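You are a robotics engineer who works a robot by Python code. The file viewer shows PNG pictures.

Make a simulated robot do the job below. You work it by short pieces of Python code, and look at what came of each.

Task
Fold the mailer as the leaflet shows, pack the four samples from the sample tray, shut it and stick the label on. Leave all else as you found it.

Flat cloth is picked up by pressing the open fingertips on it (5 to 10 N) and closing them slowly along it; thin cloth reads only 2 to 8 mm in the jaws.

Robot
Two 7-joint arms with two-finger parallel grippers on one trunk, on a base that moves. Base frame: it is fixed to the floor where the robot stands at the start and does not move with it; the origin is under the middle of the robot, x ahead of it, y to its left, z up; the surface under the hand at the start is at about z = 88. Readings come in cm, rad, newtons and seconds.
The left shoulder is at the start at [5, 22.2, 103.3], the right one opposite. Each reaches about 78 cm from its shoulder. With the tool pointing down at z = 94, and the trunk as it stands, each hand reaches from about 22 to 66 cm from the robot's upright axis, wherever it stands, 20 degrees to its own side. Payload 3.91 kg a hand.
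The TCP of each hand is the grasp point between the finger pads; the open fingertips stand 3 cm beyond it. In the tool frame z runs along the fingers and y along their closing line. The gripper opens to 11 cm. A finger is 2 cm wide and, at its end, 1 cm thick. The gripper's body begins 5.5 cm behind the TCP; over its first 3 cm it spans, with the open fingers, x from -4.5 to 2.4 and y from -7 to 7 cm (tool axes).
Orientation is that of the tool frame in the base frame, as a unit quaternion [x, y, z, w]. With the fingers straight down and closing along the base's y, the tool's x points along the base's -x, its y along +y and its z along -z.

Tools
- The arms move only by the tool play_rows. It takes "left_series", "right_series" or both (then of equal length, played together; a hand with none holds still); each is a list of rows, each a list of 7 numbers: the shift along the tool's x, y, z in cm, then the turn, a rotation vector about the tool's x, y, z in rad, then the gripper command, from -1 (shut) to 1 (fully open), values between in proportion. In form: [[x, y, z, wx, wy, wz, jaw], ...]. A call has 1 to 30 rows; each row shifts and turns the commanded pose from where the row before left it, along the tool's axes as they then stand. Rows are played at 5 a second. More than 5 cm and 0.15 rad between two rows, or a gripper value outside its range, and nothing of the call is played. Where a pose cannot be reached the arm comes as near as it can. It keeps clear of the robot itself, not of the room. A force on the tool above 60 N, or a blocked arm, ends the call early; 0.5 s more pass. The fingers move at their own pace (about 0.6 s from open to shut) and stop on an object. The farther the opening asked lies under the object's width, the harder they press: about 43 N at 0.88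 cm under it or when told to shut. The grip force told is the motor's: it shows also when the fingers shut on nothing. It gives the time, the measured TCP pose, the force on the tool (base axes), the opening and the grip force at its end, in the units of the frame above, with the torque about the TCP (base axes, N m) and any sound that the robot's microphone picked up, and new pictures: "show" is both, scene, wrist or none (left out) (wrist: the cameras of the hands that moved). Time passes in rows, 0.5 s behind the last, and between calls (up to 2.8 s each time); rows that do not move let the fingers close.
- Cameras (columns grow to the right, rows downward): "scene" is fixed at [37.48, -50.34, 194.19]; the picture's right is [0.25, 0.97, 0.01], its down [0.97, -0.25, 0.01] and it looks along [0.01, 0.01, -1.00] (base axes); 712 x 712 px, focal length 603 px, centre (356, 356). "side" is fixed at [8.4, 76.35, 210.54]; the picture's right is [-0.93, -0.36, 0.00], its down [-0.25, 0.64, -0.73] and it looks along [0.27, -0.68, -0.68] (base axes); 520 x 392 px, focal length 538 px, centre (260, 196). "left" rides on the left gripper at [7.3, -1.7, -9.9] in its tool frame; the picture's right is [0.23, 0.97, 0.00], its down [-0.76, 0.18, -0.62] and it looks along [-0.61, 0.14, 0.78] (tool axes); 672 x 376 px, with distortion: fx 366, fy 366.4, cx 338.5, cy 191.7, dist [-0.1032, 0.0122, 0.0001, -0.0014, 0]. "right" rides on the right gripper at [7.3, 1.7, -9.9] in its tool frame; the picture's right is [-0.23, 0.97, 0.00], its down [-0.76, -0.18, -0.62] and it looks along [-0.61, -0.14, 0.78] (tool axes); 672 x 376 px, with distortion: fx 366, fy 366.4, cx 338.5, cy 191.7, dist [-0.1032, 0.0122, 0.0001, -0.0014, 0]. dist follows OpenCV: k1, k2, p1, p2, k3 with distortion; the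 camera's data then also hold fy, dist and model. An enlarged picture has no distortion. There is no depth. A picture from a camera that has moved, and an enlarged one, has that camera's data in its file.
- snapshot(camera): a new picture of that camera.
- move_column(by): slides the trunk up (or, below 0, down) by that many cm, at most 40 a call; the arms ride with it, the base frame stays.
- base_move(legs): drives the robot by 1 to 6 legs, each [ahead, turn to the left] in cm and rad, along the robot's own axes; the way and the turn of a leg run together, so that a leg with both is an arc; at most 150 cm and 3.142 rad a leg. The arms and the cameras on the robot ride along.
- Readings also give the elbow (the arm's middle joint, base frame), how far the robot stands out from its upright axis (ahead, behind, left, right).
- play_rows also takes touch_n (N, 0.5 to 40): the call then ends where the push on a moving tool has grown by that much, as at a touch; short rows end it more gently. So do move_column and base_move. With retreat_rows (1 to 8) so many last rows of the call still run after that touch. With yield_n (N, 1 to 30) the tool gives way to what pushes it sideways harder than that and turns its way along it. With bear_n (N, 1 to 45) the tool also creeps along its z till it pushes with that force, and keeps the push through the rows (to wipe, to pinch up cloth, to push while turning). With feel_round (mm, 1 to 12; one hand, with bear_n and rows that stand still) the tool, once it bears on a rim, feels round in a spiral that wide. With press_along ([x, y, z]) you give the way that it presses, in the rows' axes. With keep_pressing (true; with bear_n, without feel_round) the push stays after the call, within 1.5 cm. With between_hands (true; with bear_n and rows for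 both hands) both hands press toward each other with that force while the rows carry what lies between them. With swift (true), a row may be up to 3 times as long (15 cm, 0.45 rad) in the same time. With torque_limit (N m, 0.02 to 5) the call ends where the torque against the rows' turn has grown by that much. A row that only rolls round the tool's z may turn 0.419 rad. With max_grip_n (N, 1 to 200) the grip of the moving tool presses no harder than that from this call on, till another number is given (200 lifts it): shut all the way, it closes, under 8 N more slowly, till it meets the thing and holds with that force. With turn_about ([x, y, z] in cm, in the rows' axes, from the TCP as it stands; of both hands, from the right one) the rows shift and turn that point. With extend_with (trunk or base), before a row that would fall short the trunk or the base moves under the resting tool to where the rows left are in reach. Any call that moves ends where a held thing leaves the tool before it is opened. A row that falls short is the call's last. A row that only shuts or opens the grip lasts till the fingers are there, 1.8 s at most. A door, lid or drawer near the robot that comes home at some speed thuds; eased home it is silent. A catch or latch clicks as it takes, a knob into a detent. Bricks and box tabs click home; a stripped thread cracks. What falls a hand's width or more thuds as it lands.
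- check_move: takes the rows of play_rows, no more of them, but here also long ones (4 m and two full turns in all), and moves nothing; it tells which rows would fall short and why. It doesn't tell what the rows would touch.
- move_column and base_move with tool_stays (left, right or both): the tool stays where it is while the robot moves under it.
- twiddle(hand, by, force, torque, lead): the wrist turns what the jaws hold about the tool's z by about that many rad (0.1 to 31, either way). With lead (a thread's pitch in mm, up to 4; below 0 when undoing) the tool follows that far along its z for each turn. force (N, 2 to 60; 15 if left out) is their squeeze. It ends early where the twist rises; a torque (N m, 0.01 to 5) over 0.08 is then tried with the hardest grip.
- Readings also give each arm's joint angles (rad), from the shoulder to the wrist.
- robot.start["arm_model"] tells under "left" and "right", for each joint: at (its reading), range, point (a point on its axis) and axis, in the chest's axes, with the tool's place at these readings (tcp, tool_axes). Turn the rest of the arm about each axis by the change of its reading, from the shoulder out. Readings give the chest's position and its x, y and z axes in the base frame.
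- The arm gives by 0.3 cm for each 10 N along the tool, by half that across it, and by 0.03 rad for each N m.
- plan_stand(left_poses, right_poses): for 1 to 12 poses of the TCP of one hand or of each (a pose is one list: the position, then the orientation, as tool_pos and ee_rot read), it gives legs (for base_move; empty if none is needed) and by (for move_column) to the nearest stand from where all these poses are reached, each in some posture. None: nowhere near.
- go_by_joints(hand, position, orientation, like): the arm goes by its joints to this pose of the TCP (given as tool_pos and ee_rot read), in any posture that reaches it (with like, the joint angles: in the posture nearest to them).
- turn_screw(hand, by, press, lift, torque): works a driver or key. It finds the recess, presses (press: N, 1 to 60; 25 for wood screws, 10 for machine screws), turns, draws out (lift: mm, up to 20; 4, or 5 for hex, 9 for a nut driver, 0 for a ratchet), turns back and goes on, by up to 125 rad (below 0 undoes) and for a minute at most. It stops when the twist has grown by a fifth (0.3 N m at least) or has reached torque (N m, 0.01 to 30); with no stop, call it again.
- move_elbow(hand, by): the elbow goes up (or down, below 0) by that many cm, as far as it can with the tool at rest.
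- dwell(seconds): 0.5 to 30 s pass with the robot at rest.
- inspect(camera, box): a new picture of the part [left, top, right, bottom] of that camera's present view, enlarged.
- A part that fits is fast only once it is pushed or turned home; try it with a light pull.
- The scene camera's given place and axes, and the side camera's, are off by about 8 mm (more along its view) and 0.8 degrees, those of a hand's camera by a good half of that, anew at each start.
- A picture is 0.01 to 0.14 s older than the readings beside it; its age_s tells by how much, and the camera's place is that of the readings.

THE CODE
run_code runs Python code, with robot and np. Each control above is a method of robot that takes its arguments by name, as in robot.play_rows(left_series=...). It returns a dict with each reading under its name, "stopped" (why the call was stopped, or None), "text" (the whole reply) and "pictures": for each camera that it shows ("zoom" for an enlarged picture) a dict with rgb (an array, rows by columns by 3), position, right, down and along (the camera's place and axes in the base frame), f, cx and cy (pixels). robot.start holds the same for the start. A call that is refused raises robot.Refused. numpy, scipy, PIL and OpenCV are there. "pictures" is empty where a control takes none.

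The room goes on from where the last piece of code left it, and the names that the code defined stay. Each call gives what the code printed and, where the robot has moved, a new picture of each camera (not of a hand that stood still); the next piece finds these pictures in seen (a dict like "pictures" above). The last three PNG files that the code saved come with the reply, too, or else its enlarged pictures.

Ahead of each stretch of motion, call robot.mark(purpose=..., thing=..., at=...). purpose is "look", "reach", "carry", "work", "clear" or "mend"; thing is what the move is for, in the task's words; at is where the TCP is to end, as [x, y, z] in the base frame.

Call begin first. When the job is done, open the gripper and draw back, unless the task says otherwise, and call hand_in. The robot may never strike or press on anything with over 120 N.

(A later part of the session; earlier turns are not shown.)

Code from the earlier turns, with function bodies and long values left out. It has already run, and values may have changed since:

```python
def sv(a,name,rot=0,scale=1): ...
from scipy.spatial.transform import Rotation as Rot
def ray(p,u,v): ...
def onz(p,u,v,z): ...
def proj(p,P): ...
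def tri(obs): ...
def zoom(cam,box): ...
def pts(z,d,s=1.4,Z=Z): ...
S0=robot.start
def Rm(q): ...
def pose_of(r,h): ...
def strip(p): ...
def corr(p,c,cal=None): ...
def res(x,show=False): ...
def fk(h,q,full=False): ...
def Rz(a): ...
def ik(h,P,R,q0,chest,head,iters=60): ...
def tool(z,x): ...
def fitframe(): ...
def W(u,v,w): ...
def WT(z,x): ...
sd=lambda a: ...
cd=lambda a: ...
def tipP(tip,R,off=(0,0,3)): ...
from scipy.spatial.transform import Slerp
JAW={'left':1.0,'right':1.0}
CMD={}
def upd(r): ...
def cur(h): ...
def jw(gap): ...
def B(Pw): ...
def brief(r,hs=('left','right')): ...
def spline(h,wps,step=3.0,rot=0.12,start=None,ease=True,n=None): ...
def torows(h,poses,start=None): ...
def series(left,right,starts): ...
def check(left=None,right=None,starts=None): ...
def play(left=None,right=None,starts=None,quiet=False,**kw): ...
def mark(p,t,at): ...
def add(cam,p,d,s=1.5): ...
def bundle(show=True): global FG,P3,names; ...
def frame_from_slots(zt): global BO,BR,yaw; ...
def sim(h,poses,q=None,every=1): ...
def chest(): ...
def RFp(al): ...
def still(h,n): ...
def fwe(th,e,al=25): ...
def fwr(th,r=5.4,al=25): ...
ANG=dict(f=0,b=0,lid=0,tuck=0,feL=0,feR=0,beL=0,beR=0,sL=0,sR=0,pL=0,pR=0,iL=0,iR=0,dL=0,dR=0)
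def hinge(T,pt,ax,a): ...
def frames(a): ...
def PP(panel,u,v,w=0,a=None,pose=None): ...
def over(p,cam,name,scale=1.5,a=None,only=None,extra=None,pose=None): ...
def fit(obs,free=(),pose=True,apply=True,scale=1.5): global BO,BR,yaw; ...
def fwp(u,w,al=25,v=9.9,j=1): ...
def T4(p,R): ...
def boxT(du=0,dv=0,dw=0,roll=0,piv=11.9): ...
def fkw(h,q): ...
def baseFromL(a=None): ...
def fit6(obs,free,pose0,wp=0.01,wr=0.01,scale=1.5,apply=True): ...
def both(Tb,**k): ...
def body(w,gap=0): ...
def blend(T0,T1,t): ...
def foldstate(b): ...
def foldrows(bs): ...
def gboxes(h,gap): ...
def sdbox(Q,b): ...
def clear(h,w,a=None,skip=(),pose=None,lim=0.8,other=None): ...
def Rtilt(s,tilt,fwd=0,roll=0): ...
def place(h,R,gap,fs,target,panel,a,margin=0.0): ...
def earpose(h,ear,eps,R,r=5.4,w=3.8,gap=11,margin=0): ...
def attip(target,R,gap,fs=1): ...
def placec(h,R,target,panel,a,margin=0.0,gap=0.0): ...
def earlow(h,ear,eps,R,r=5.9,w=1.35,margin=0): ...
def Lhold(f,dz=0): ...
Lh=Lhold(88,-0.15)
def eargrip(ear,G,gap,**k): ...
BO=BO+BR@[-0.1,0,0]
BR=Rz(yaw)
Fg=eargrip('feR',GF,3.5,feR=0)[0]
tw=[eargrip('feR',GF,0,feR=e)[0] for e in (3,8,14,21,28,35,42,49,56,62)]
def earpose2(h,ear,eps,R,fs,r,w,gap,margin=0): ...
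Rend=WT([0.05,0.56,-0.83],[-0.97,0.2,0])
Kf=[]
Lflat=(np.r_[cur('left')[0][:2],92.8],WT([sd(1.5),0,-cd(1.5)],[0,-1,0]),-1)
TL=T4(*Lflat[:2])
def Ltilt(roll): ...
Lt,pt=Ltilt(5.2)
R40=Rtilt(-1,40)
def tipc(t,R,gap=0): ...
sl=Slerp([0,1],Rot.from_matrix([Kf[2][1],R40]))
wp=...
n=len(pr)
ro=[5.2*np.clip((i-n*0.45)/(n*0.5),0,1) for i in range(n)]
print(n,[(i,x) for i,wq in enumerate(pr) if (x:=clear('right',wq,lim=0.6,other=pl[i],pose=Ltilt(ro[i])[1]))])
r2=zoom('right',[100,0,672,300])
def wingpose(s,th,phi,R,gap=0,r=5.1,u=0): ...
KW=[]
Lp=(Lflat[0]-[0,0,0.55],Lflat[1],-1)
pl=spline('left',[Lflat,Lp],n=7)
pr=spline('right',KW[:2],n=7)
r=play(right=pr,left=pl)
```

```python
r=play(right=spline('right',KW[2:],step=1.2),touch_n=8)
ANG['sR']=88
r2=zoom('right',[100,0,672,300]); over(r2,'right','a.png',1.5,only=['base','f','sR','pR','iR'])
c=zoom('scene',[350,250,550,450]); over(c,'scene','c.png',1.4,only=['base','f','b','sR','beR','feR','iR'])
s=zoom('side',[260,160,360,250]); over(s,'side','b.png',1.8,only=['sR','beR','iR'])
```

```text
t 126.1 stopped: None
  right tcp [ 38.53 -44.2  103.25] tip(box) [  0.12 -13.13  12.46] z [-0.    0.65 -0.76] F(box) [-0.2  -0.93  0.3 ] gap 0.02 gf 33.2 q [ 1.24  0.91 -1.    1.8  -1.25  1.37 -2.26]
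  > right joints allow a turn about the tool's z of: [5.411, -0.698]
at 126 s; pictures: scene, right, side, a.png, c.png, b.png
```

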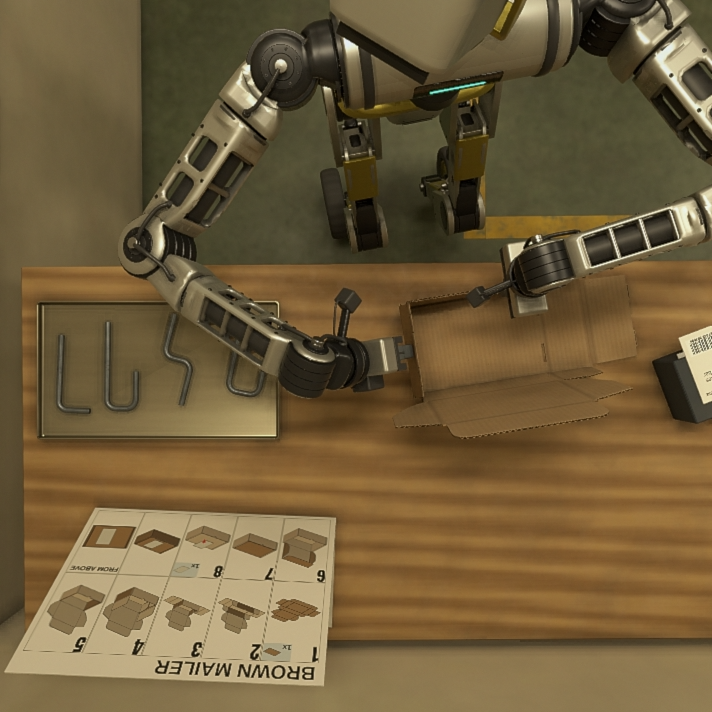

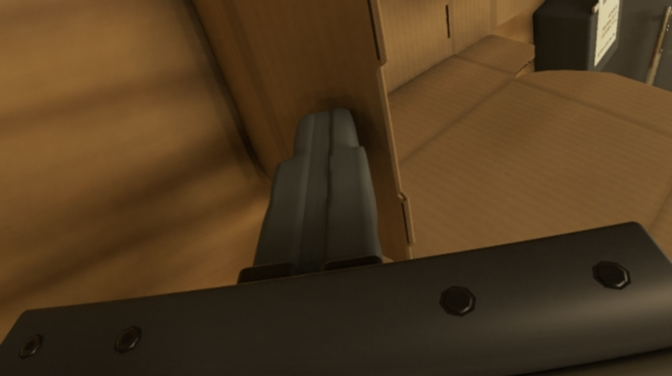

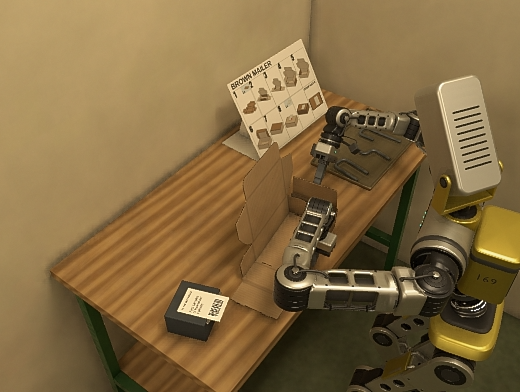

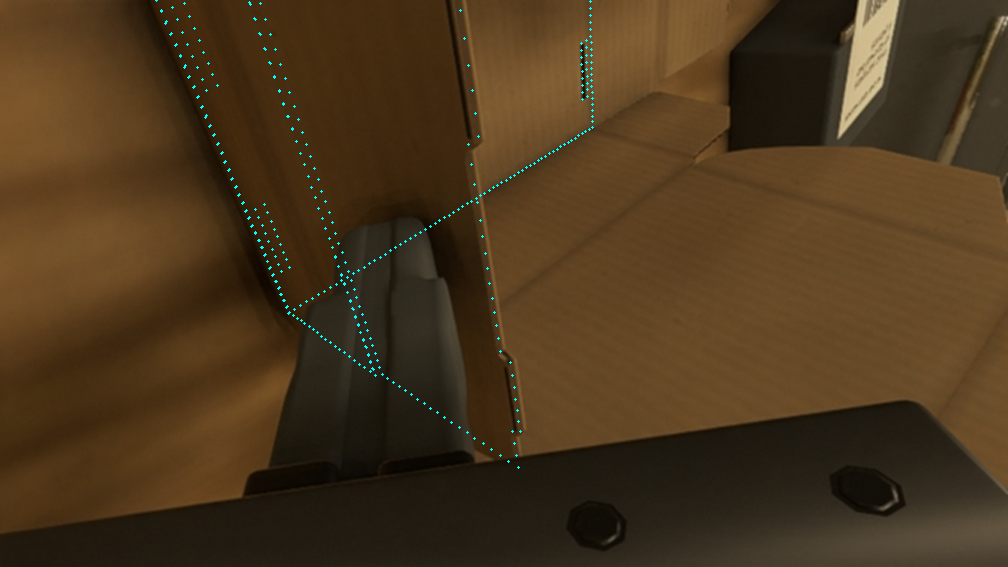

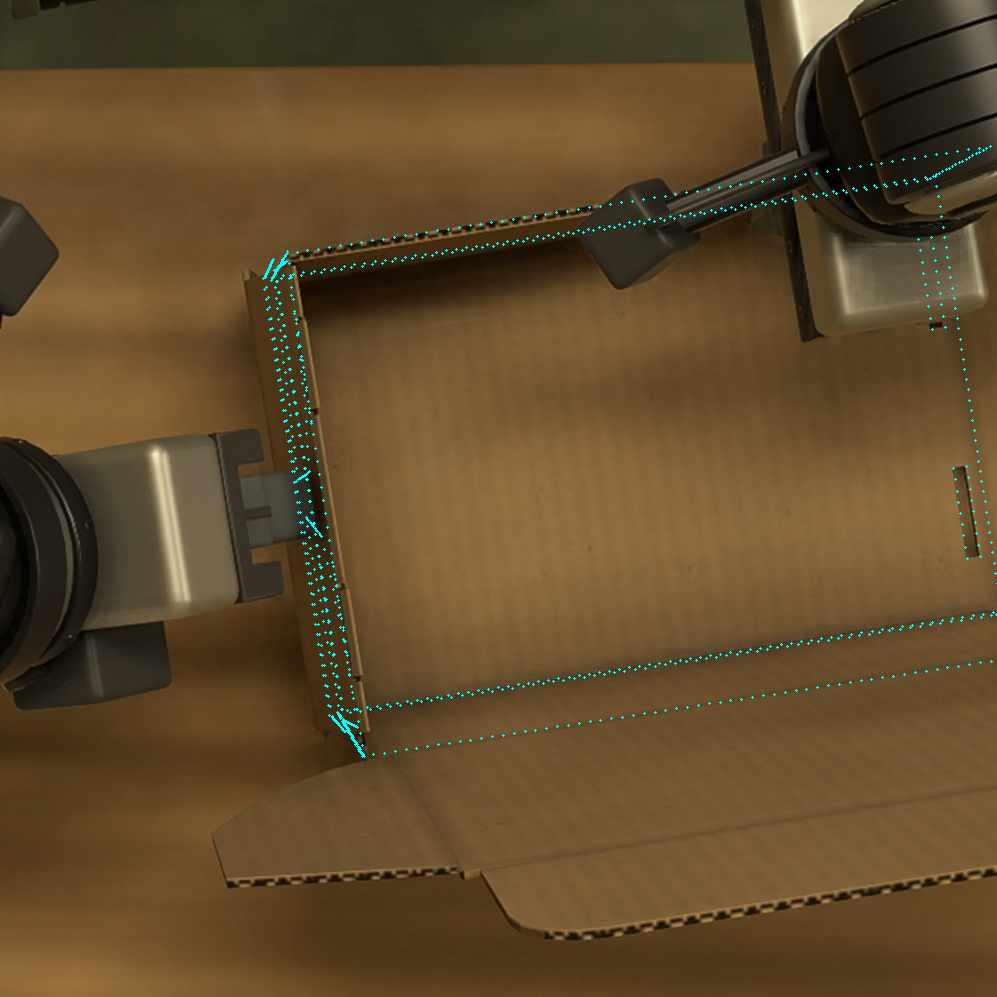

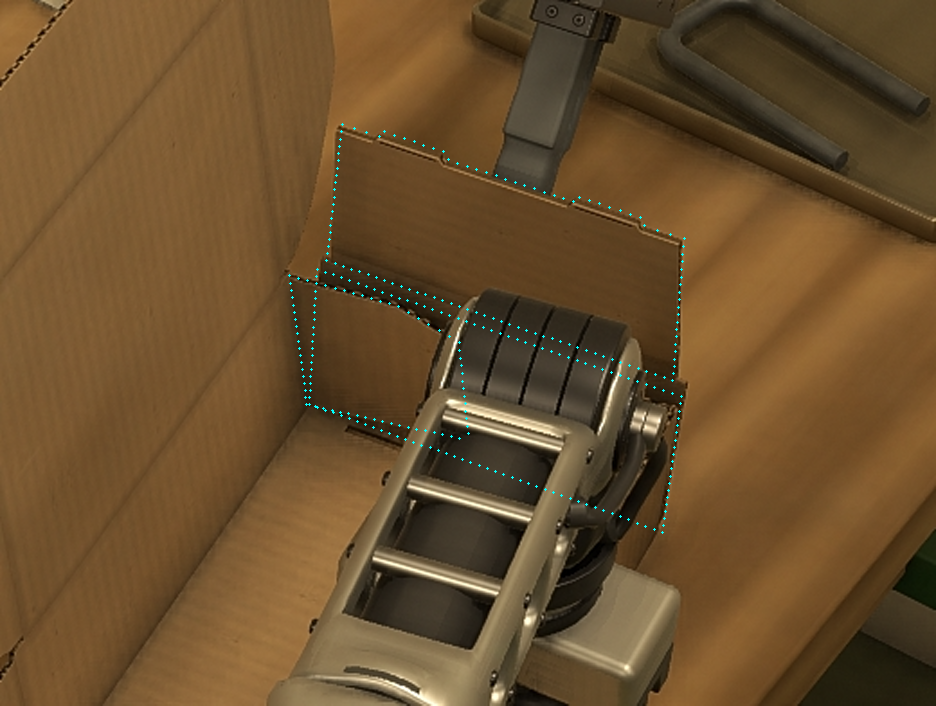

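```python
KA=[]
for phi,tl,g in ((8,38,0),(22,33,1.5),(38,27,3),(55,20,4.5),(72,13,6),(88,7,7.5),(102,3,8)):
    wq,a_=wingpose(-1,90,phi,Rtilt(-1,tl),gap=g,r=5.2); KA.append(wq); print(phi,B(wq[0]+wq[1]@[0,g/2+.5,2.8]),clear('right',wq,a_,other=Lflat,lim=0.5))
sim('right',KA,every=3)
mark('work','mailer right inner wall',KA[-1][0])
pa=spline('right',KA,step=1.0,rot=0.07)
def quant(ps,h,stepg=0.4):
    out=[];g=(JAW[h]+1)*5.5
    for i,(p,R,j) in enumerate(ps):
        t=(j+1)*5.5
        if abs(t-g)>=stepg: g=t
        out.append((p,R,jw(g)))
    return out
r=play(right=quant(pa,'right'),touch_n=12)
ANG.update(sR=90,pR=51,iR=51)
r2=zoom('right',[100,0,672,300]); over(r2,'right','a.png',1.5,only=['f','sR','pR','iR'])
s=zoom('side',[260,160,360,250]); over(s,'side','b.png',1.8,only=['sR','beR','iR'])
```

```text
8 [  0.   -11.61  12.78] [('iR', 'tip+', 0.04)]
22 [  0.   -10.32  12.51] [('iR', 'tip+', 0.04)]
38 [-0.   -8.98 11.84] [('iR', 'tip+', 0.04)]
55 [-0.   -7.83 10.76] [('iR', 'tip+', 0.04)]
72 [-0.   -7.05  9.41] [('iR', 'tip+', 0.02)]
88 [ 0.   -5.75  8.1 ] [('iR', 'tip+', 0.01)]
102 [ 0.   -5.78  6.74] [('iR', 'tip+', 0.02)]
0 0.0 [ 1.28  0.86 -1.03  1.81 -1.29  1.38 -2.21] elbow [-18.38 -45.5   20.07]
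3 0.0 [ 1.41  0.69 -1.19  1.78 -1.48  1.56 -2.03] elbow [-14.59 -41.33  21.97]
6 0.0 [ 1.48  0.53 -1.34  1.71 -1.61  1.71 -1.94] elbow [-12.09 -37.08  23.01]
t 129.7 stopped: None
  right tcp [ 38.78 -39.52  97.59] tip(box) [ -0.15 -10.25   6.09] z [-0.    0.05 -1.  ] F(box) [0.45 0.45 1.8 ] gap 8.01 gf 0.1 q [ 1.47  0.53 -1.34  1.71 -1.62  1.72 -1.94]
  > right joints allow a turn about the tool's z of: [4.887, -1.047]
at 130 s; pictures: scene, right, side, a.png, b.png
```

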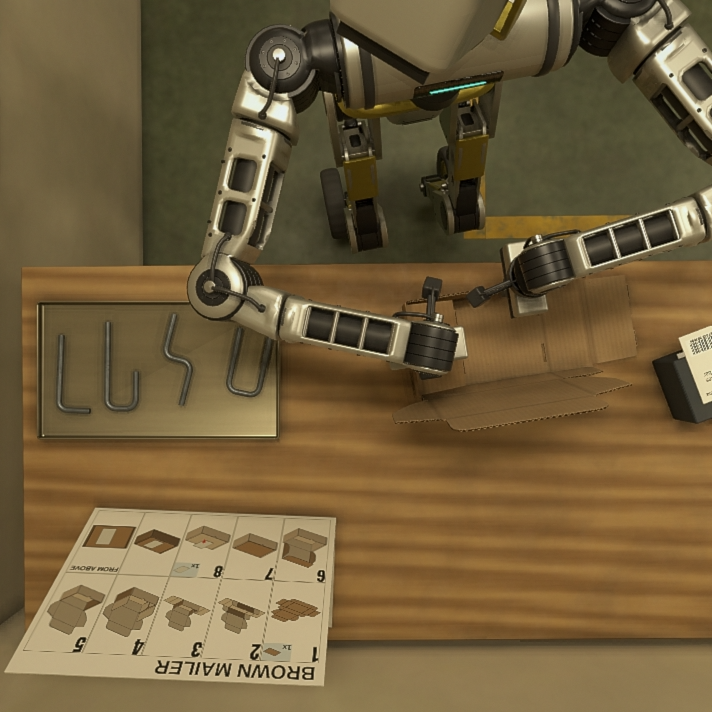

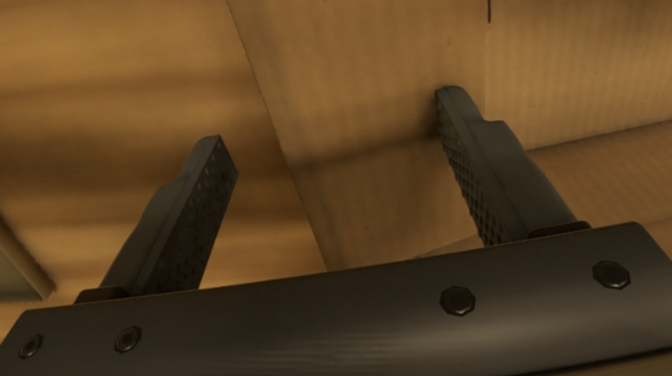

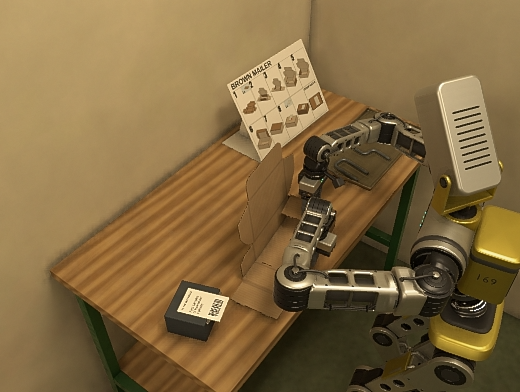

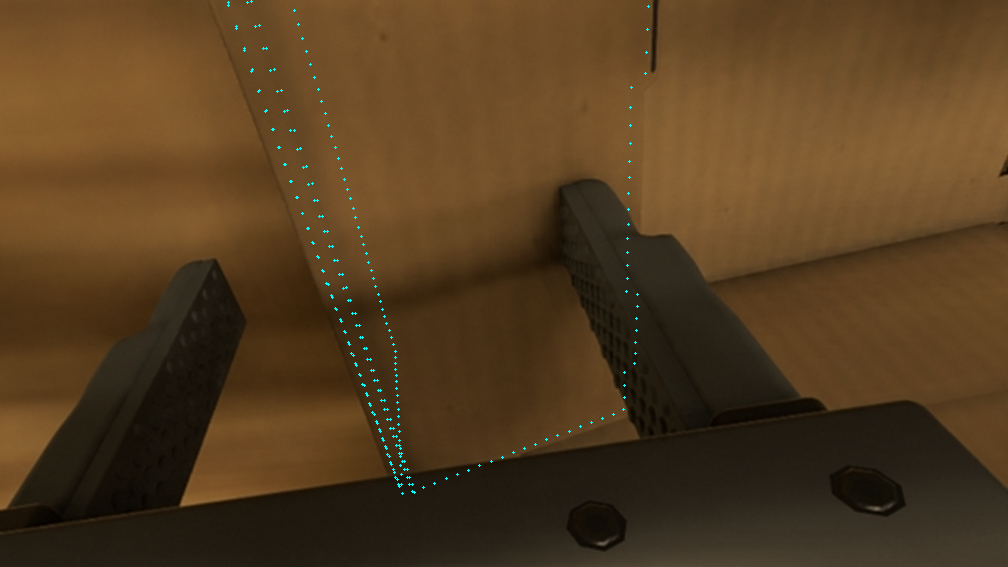

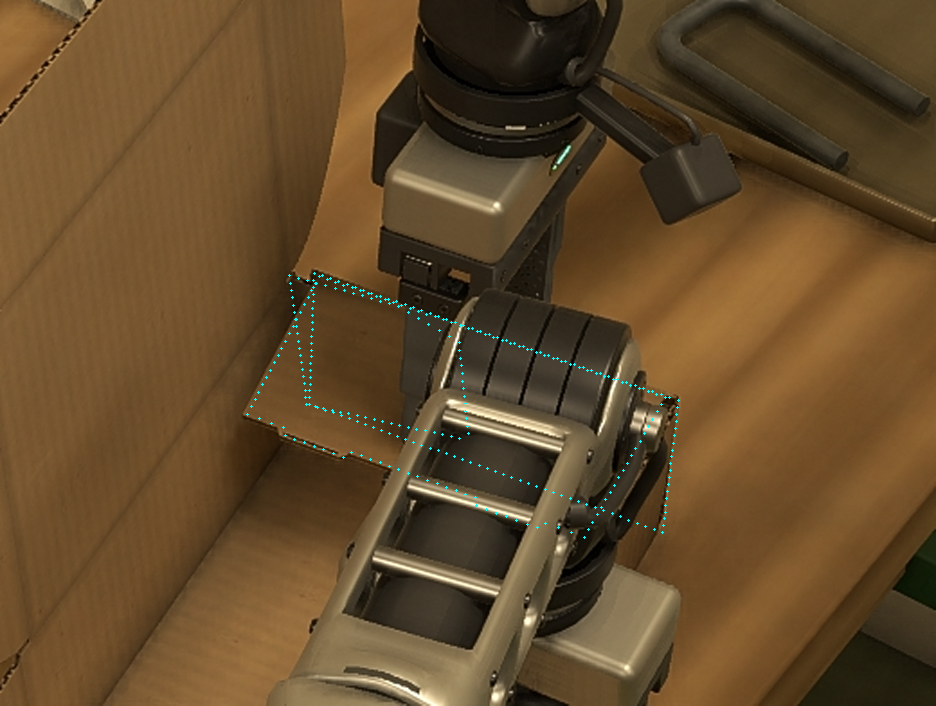

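```python
def clampseq(s,phis,cs,r=5.2):
    n='L' if s>0 else 'R'; R=Rtilt(s,0); out=[]
    for phi,c_ in zip(phis,cs):
        a=dict(ANG); a['s'+n]=90; a['p'+n]=phi/2; a['i'+n]=phi/2
        e=(frames(a)['i'+n]@np.array([0,s*(19.85+r),-0.22,1]))[:3]
        vo=s*(12.08+c_); gap=abs(vo-e[1]); out.append((W(0,(vo+e[1])/2,e[2]+2.8),R,jw(gap)))
    return out
phis=[108,114,120,126,132,138,144,150,156,161,166,171,176]
cs=[1.9,1.55,1.25,1.0,0.8,0.6,0.45,0.4,0.35,0.35,0.3,0.25,0.15]
KB=clampseq(-1,phis,cs); print([(round((k[2]+1)*5.5,2),B(k[0])[1:].round(2).tolist()) for k in KB])
mark('work','mailer right inner wall',KB[-1][0])
r=play(right=KB[:10])
ANG.update(pR=80,iR=80)
r2=zoom('right',[100,0,672,300]); over(r2,'right','a.png',1.5,only=['f','sR','pR','iR'])
s=zoom('side',[260,160,360,250]); over(s,'side','b.png',1.8,only=['sR','beR','iR'])
```

```text
[(7.6, [-10.18, 8.96]), (7.09, [-10.09, 8.42]), (6.57, [-10.05, 7.9]), (6.05, [-10.05, 7.4]), (5.53, [-10.11, 6.94]), (4.97, [-10.19, 6.52]), (4.42, [-10.32, 6.13]), (3.93, [-10.52, 5.79]), (3.41, [-10.73, 5.5]), (3.0, [-10.93, 5.29]), (2.52, [-11.12, 5.13]), (2.03, [-11.32, 5.0]), (1.48, [-11.49, 4.9])]
t 132.0 stopped: None
  right tcp [ 38.92 -40.02  93.91] tip(box) [  0.07 -10.85   2.41] z [ 0.01  0.01 -1.  ] F(box) [0.84 1.5  2.5 ] gap 2.97 gf 0.9 q [ 1.42  0.53 -1.4   1.72 -1.69  1.68 -1.94]
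  > right joints allow a turn about the tool's z of: [4.887, -1.047]
at 132 s; pictures: scene, right, side, a.png, b.png
```

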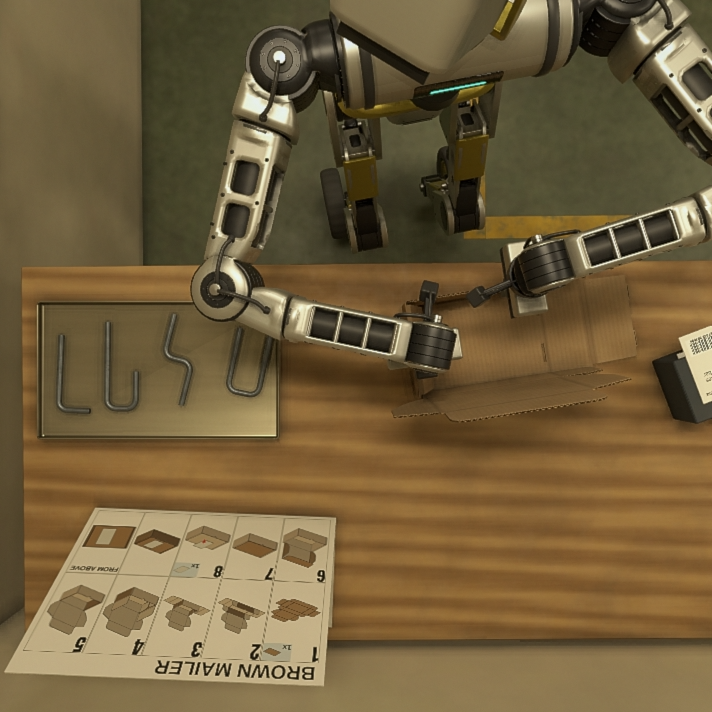

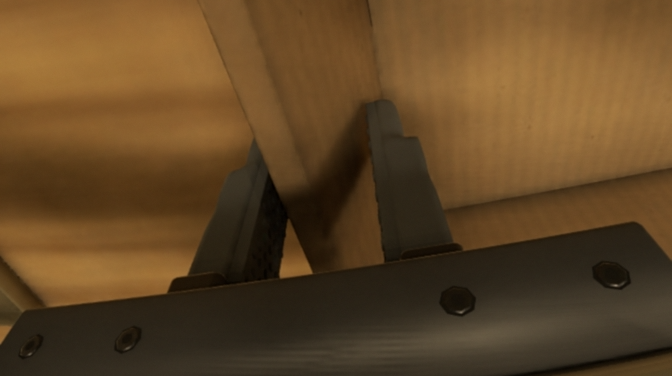

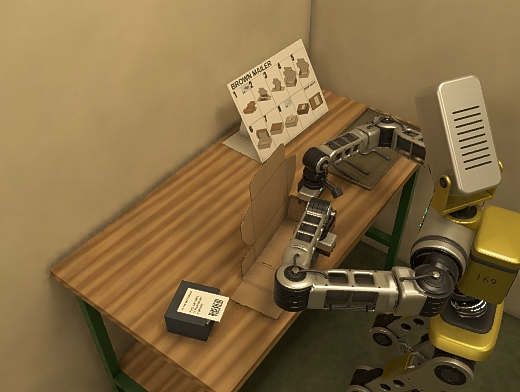

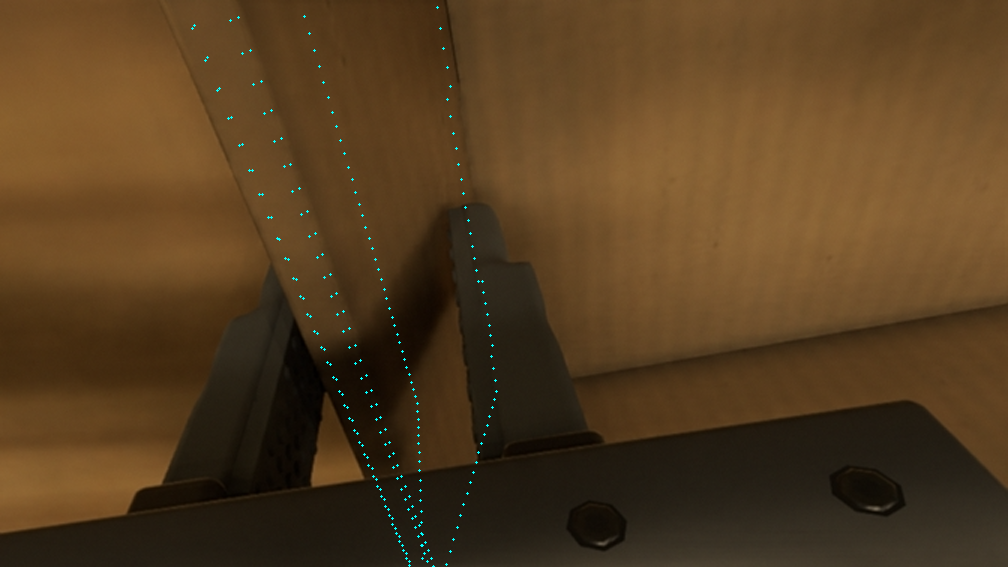

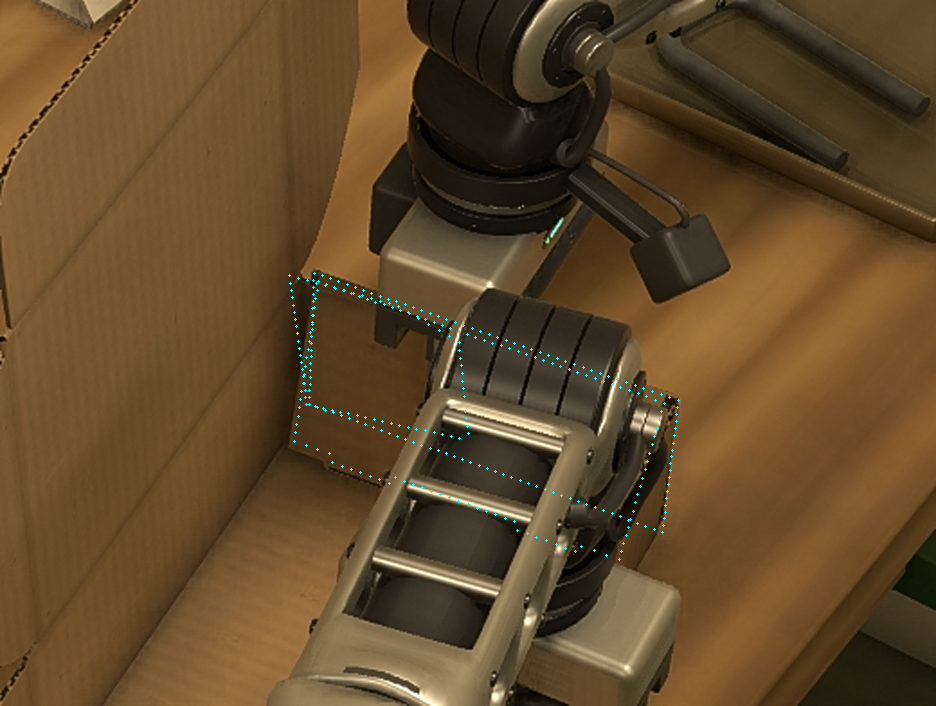

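```python
R=Rtilt(-1,0)
fin=KB[10:]+[(W(0,-11.58,4.8),R,jw(0.9)),(W(0,-11.6,4.8),R,jw(0.4)),(W(0,-11.6,4.8),R,-1)]
r=play(right=fin); print(r['right_ft_torque'],r['left_contact_force'])
ANG.update(pR=90,iR=90,b=88,beR=90,feR=90)
r2=zoom('right',[150,0,550,240]); over(r2,'right','a.png',1.5,only=['base','iR'])
s=zoom('side',[270,175,345,245]); sv(s['rgb'],'b.png',0,1.8)
```

```text
t 133.5 stopped: None
  right tcp [ 38.86 -40.35  93.88] tip(box) [  0.03 -11.12   2.38] z [ 0.    0.03 -1.  ] F(box) [-2.61  7.16 14.8 ] gap 1.75 gf 38.7 q [ 1.41  0.55 -1.39  1.72 -1.68  1.66 -1.96]
  > right joints allow a turn about the tool's z of: [5.061, -1.047]
[0.88, -0.06, -0.1] [1.1, -3.9, 11.7]
at 134 s; pictures: scene, right, side, a.png, b.png
```

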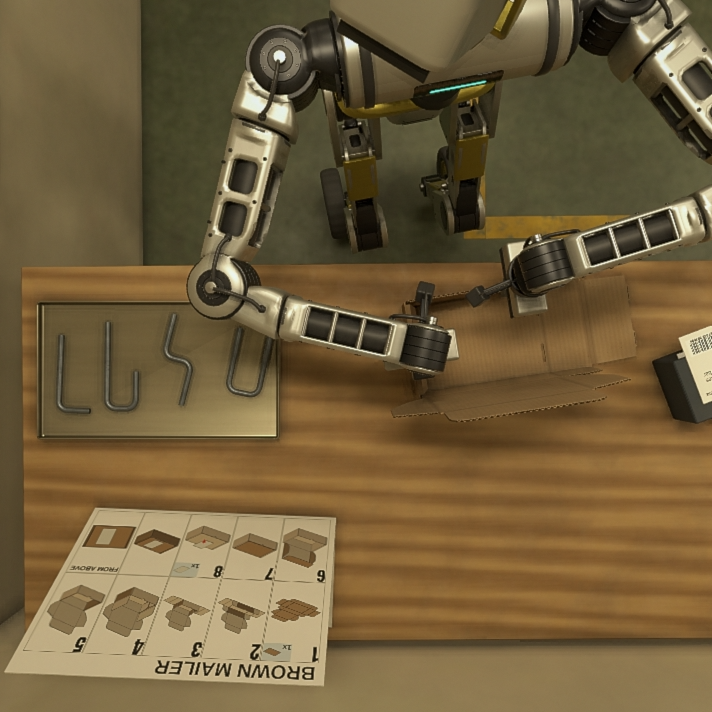

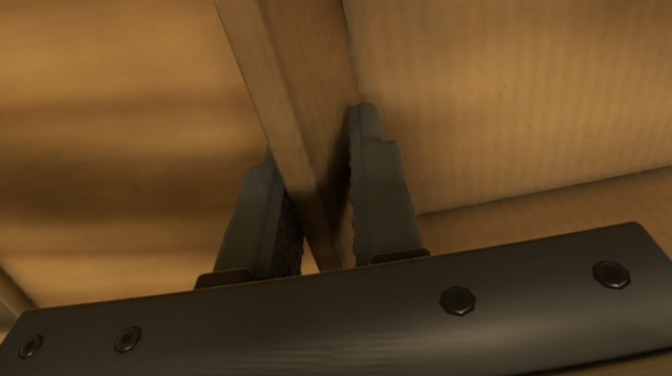

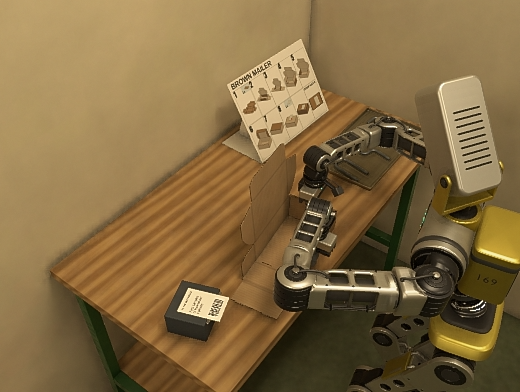

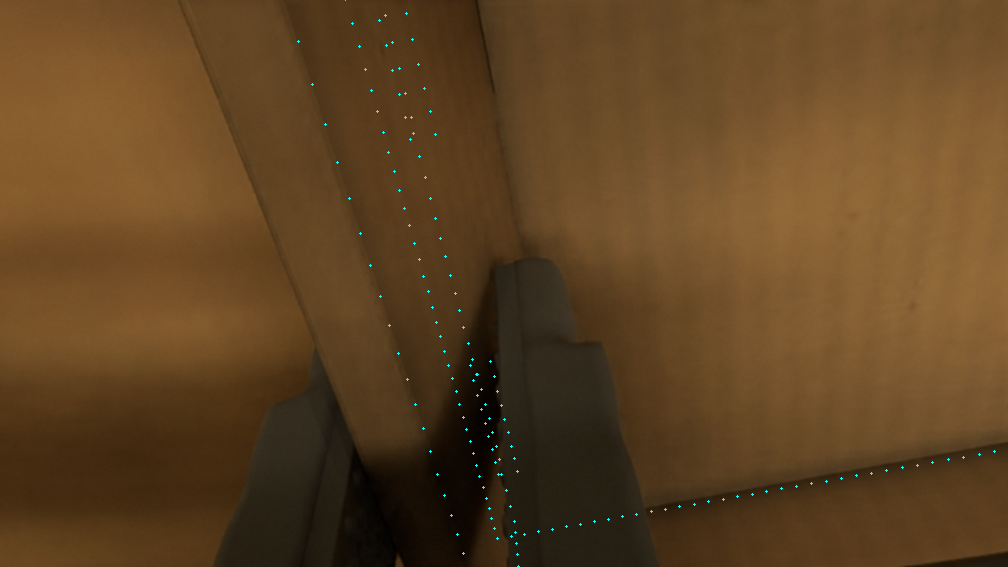

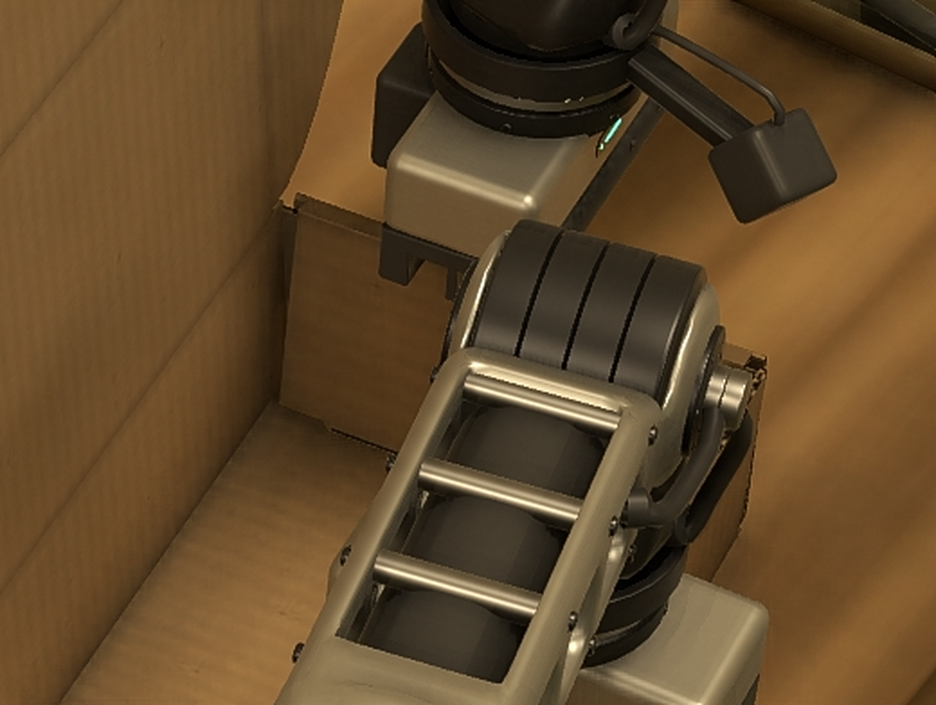

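```python
r=upd(robot.play_rows(right_series=[[0,0,-0.16,0,0,0,-1]]*4)); brief(r,['right']); print(r['right_ft_torque'],r['left_contact_force'])
r2=zoom('right',[150,0,550,240]); over(r2,'right','a.png',1.5,only=['base','iR'])
s=zoom('side',[270,175,345,245]); sv(s['rgb'],'b.png',0,1.8)
```

```text
t 135.0 stopped: None
  right tcp [ 38.78 -40.77  94.01] tip(box) [ -0.02 -11.63   2.51] z [-0. -0. -1.] F(box) [0.4  2.76 4.3 ] gap 0.83 gf 43.4 q [ 1.42  0.54 -1.4   1.72 -1.68  1.69 -1.95]
  > right joints allow a turn about the tool's z of: [5.061, -1.047]
[-0.04, -0.07, -0.06] [0.0, -2.6, 13.4]
at 135 s; pictures: scene, right, side, a.png, b.png
```

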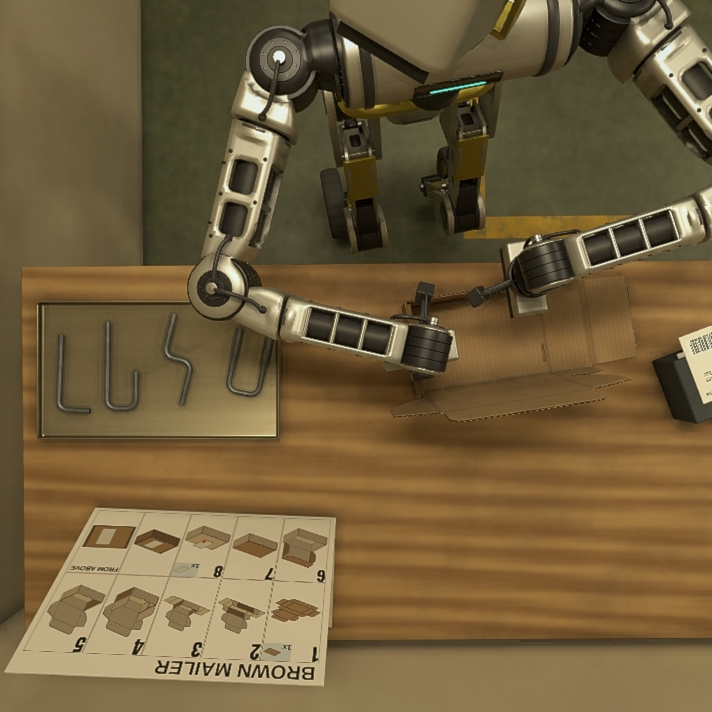

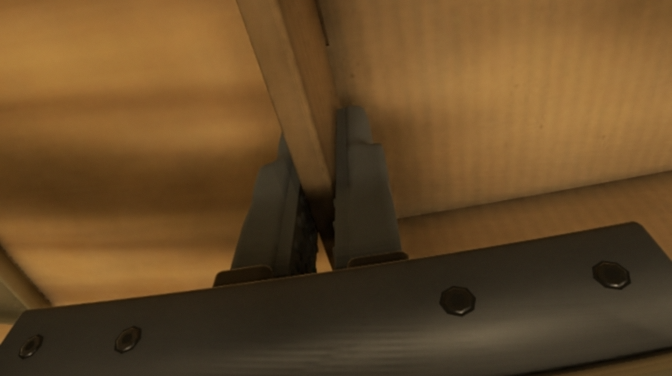

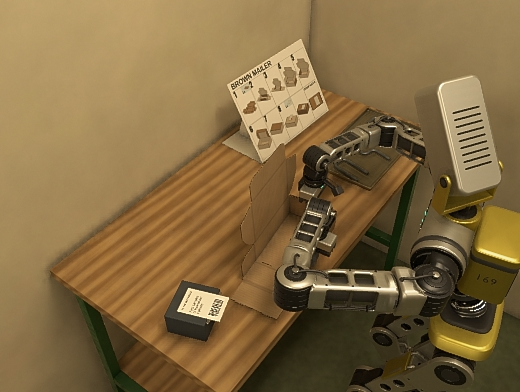

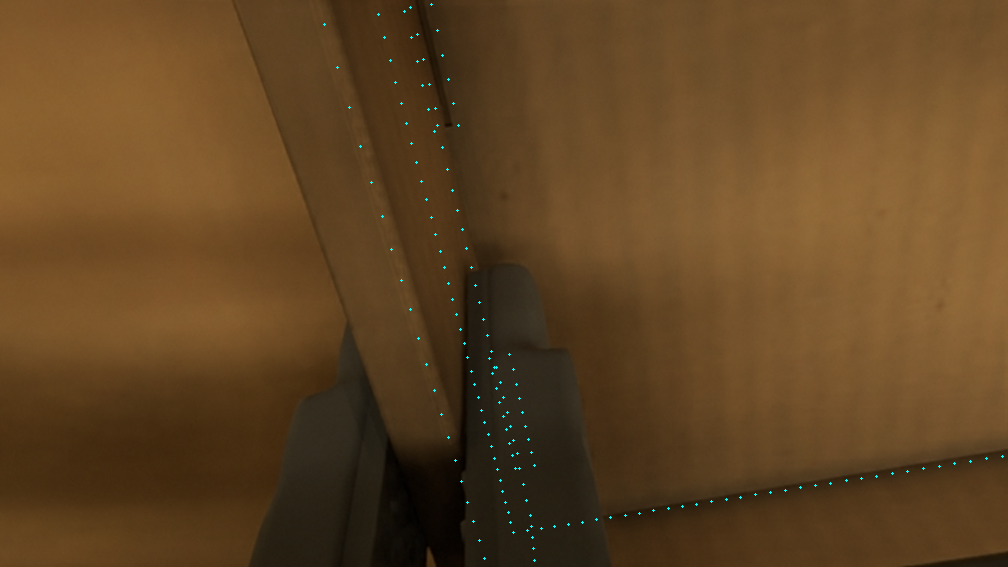

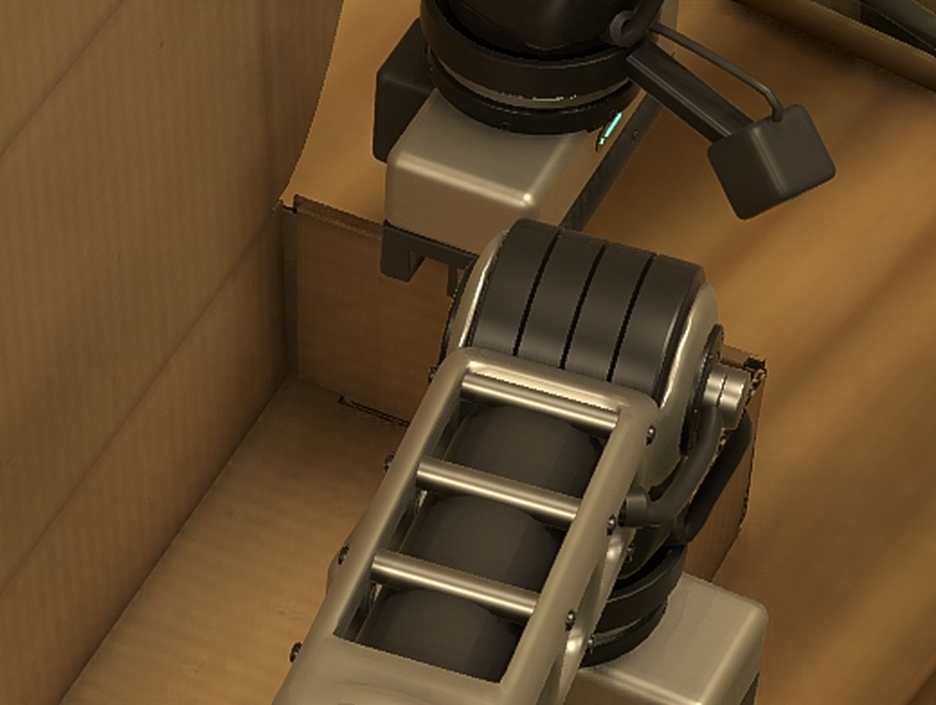

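```python
print(r['text']); print([k for k in r if k not in S0])
r2=zoom('right',[280,0,400,70]); sv(r2['rgb'],'a.png',0,1.5)
s=zoom('side',[285,205,315,230]); sv(s['rgb'],'b.png',0,1.5)
```

```text
time_s: 135.0
left_tool_pos: [32.98, -22.37, 92.81]
left_ee_rot: [-0.667, 0.745, -0.016, 0.01]
left_contact_force: [0.0, -2.6, 13.4]
left_ft_torque: [0.1, -0.03, 0.0]
left_finger_gap: 0.22
left_gripper_force: 42.8
left_joint angles: [1.653, 0.536, -1.726, 2.007, -1.588, 1.429, -0.134]
left_elbow: [29.85, 6.33, 115.56]
right_tool_pos: [38.78, -40.77, 94.01]
right_ee_rot: [0.054, 0.999, 0.0, -0.002]
right_contact_force: [0.7, 2.7, 4.3]
right_ft_torque: [-0.04, -0.07, -0.06]
right_finger_gap: 0.83
right_gripper_force: 43.4
right_joint angles: [1.419, 0.541, -1.395, 1.716, -1.681, 1.686, -1.953]
right_elbow: [23.57, -65.05, 109.9]
right joints allow a turn about the tool's z of: [5.061, -1.047]
trunk travel left (down, up): [-37.8, 10.5]
robot x, y, heading: [-4.95, -26.61, -0.077]
stands out: [49.0, 29.3, 41.7, 42.2]
chest position: [-4.78, -26.89, 113.43]
chest axes: [[0.9969, -0.0784, 0.001], [0.0784, 0.9969, 0.0001], [-0.001, 0.0, 1.0]]
["right joints allow a turn about the tool's z of"]
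at 135 s; pictures: a.png, b.png
```

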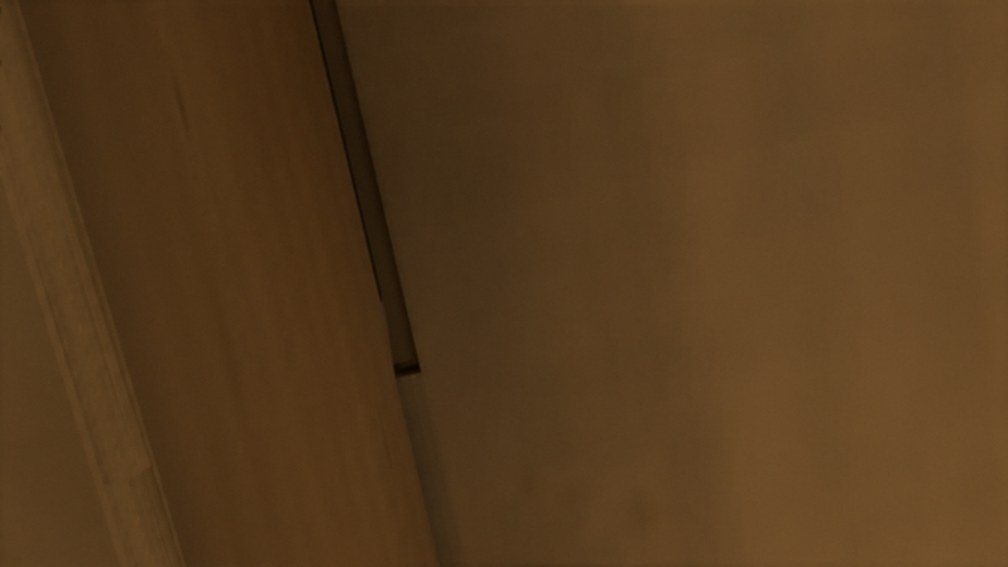

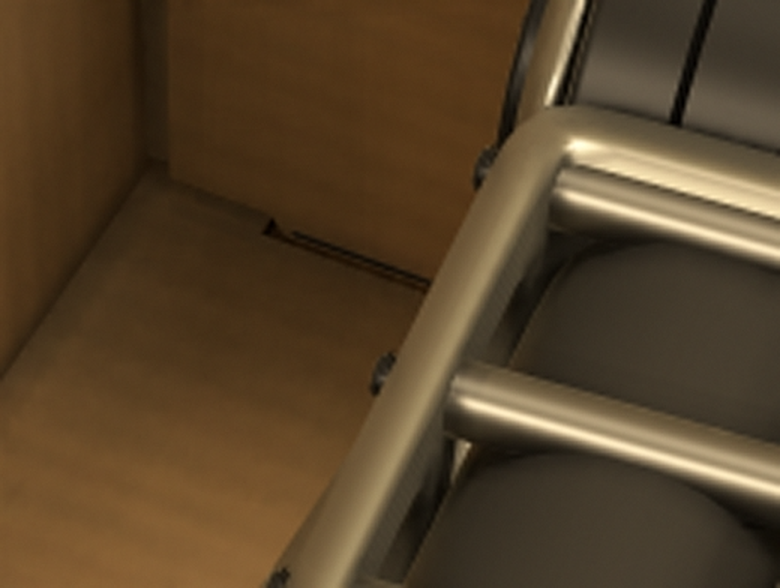

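```python
mark('work','mailer right inner wall',cur('right')[0])
r=upd(robot.play_rows(right_series=[[0,0,0,0,0,0,jw(1.4)],[0,0,0,0,0,0,jw(2.0)],[0,0,0,0,0,0,jw(2.4)]])); JAW['right']=jw(2.4); brief(r,['right'])
r2=zoom('right',[180,0,480,170]); sv(r2['rgb'],'a.png',0,1.5)
s=zoom('side',[285,190,335,230]); sv(s['rgb'],'b.png',0,1.5)
```

```text
t 137.1 stopped: None
  right tcp [ 38.77 -40.77  94.04] tip(box) [ -0.02 -11.63   2.54] z [ 0.  0. -1.] F(box) [-0.7  -0.98  0.2 ] gap 2.43 gf 0.1 q [ 1.42  0.54 -1.4   1.72 -1.68  1.69 -1.95]
  > right joints allow a turn about the tool's z of: [4.887, -1.047]
at 137 s; pictures: scene, right, side, a.png, b.png
```

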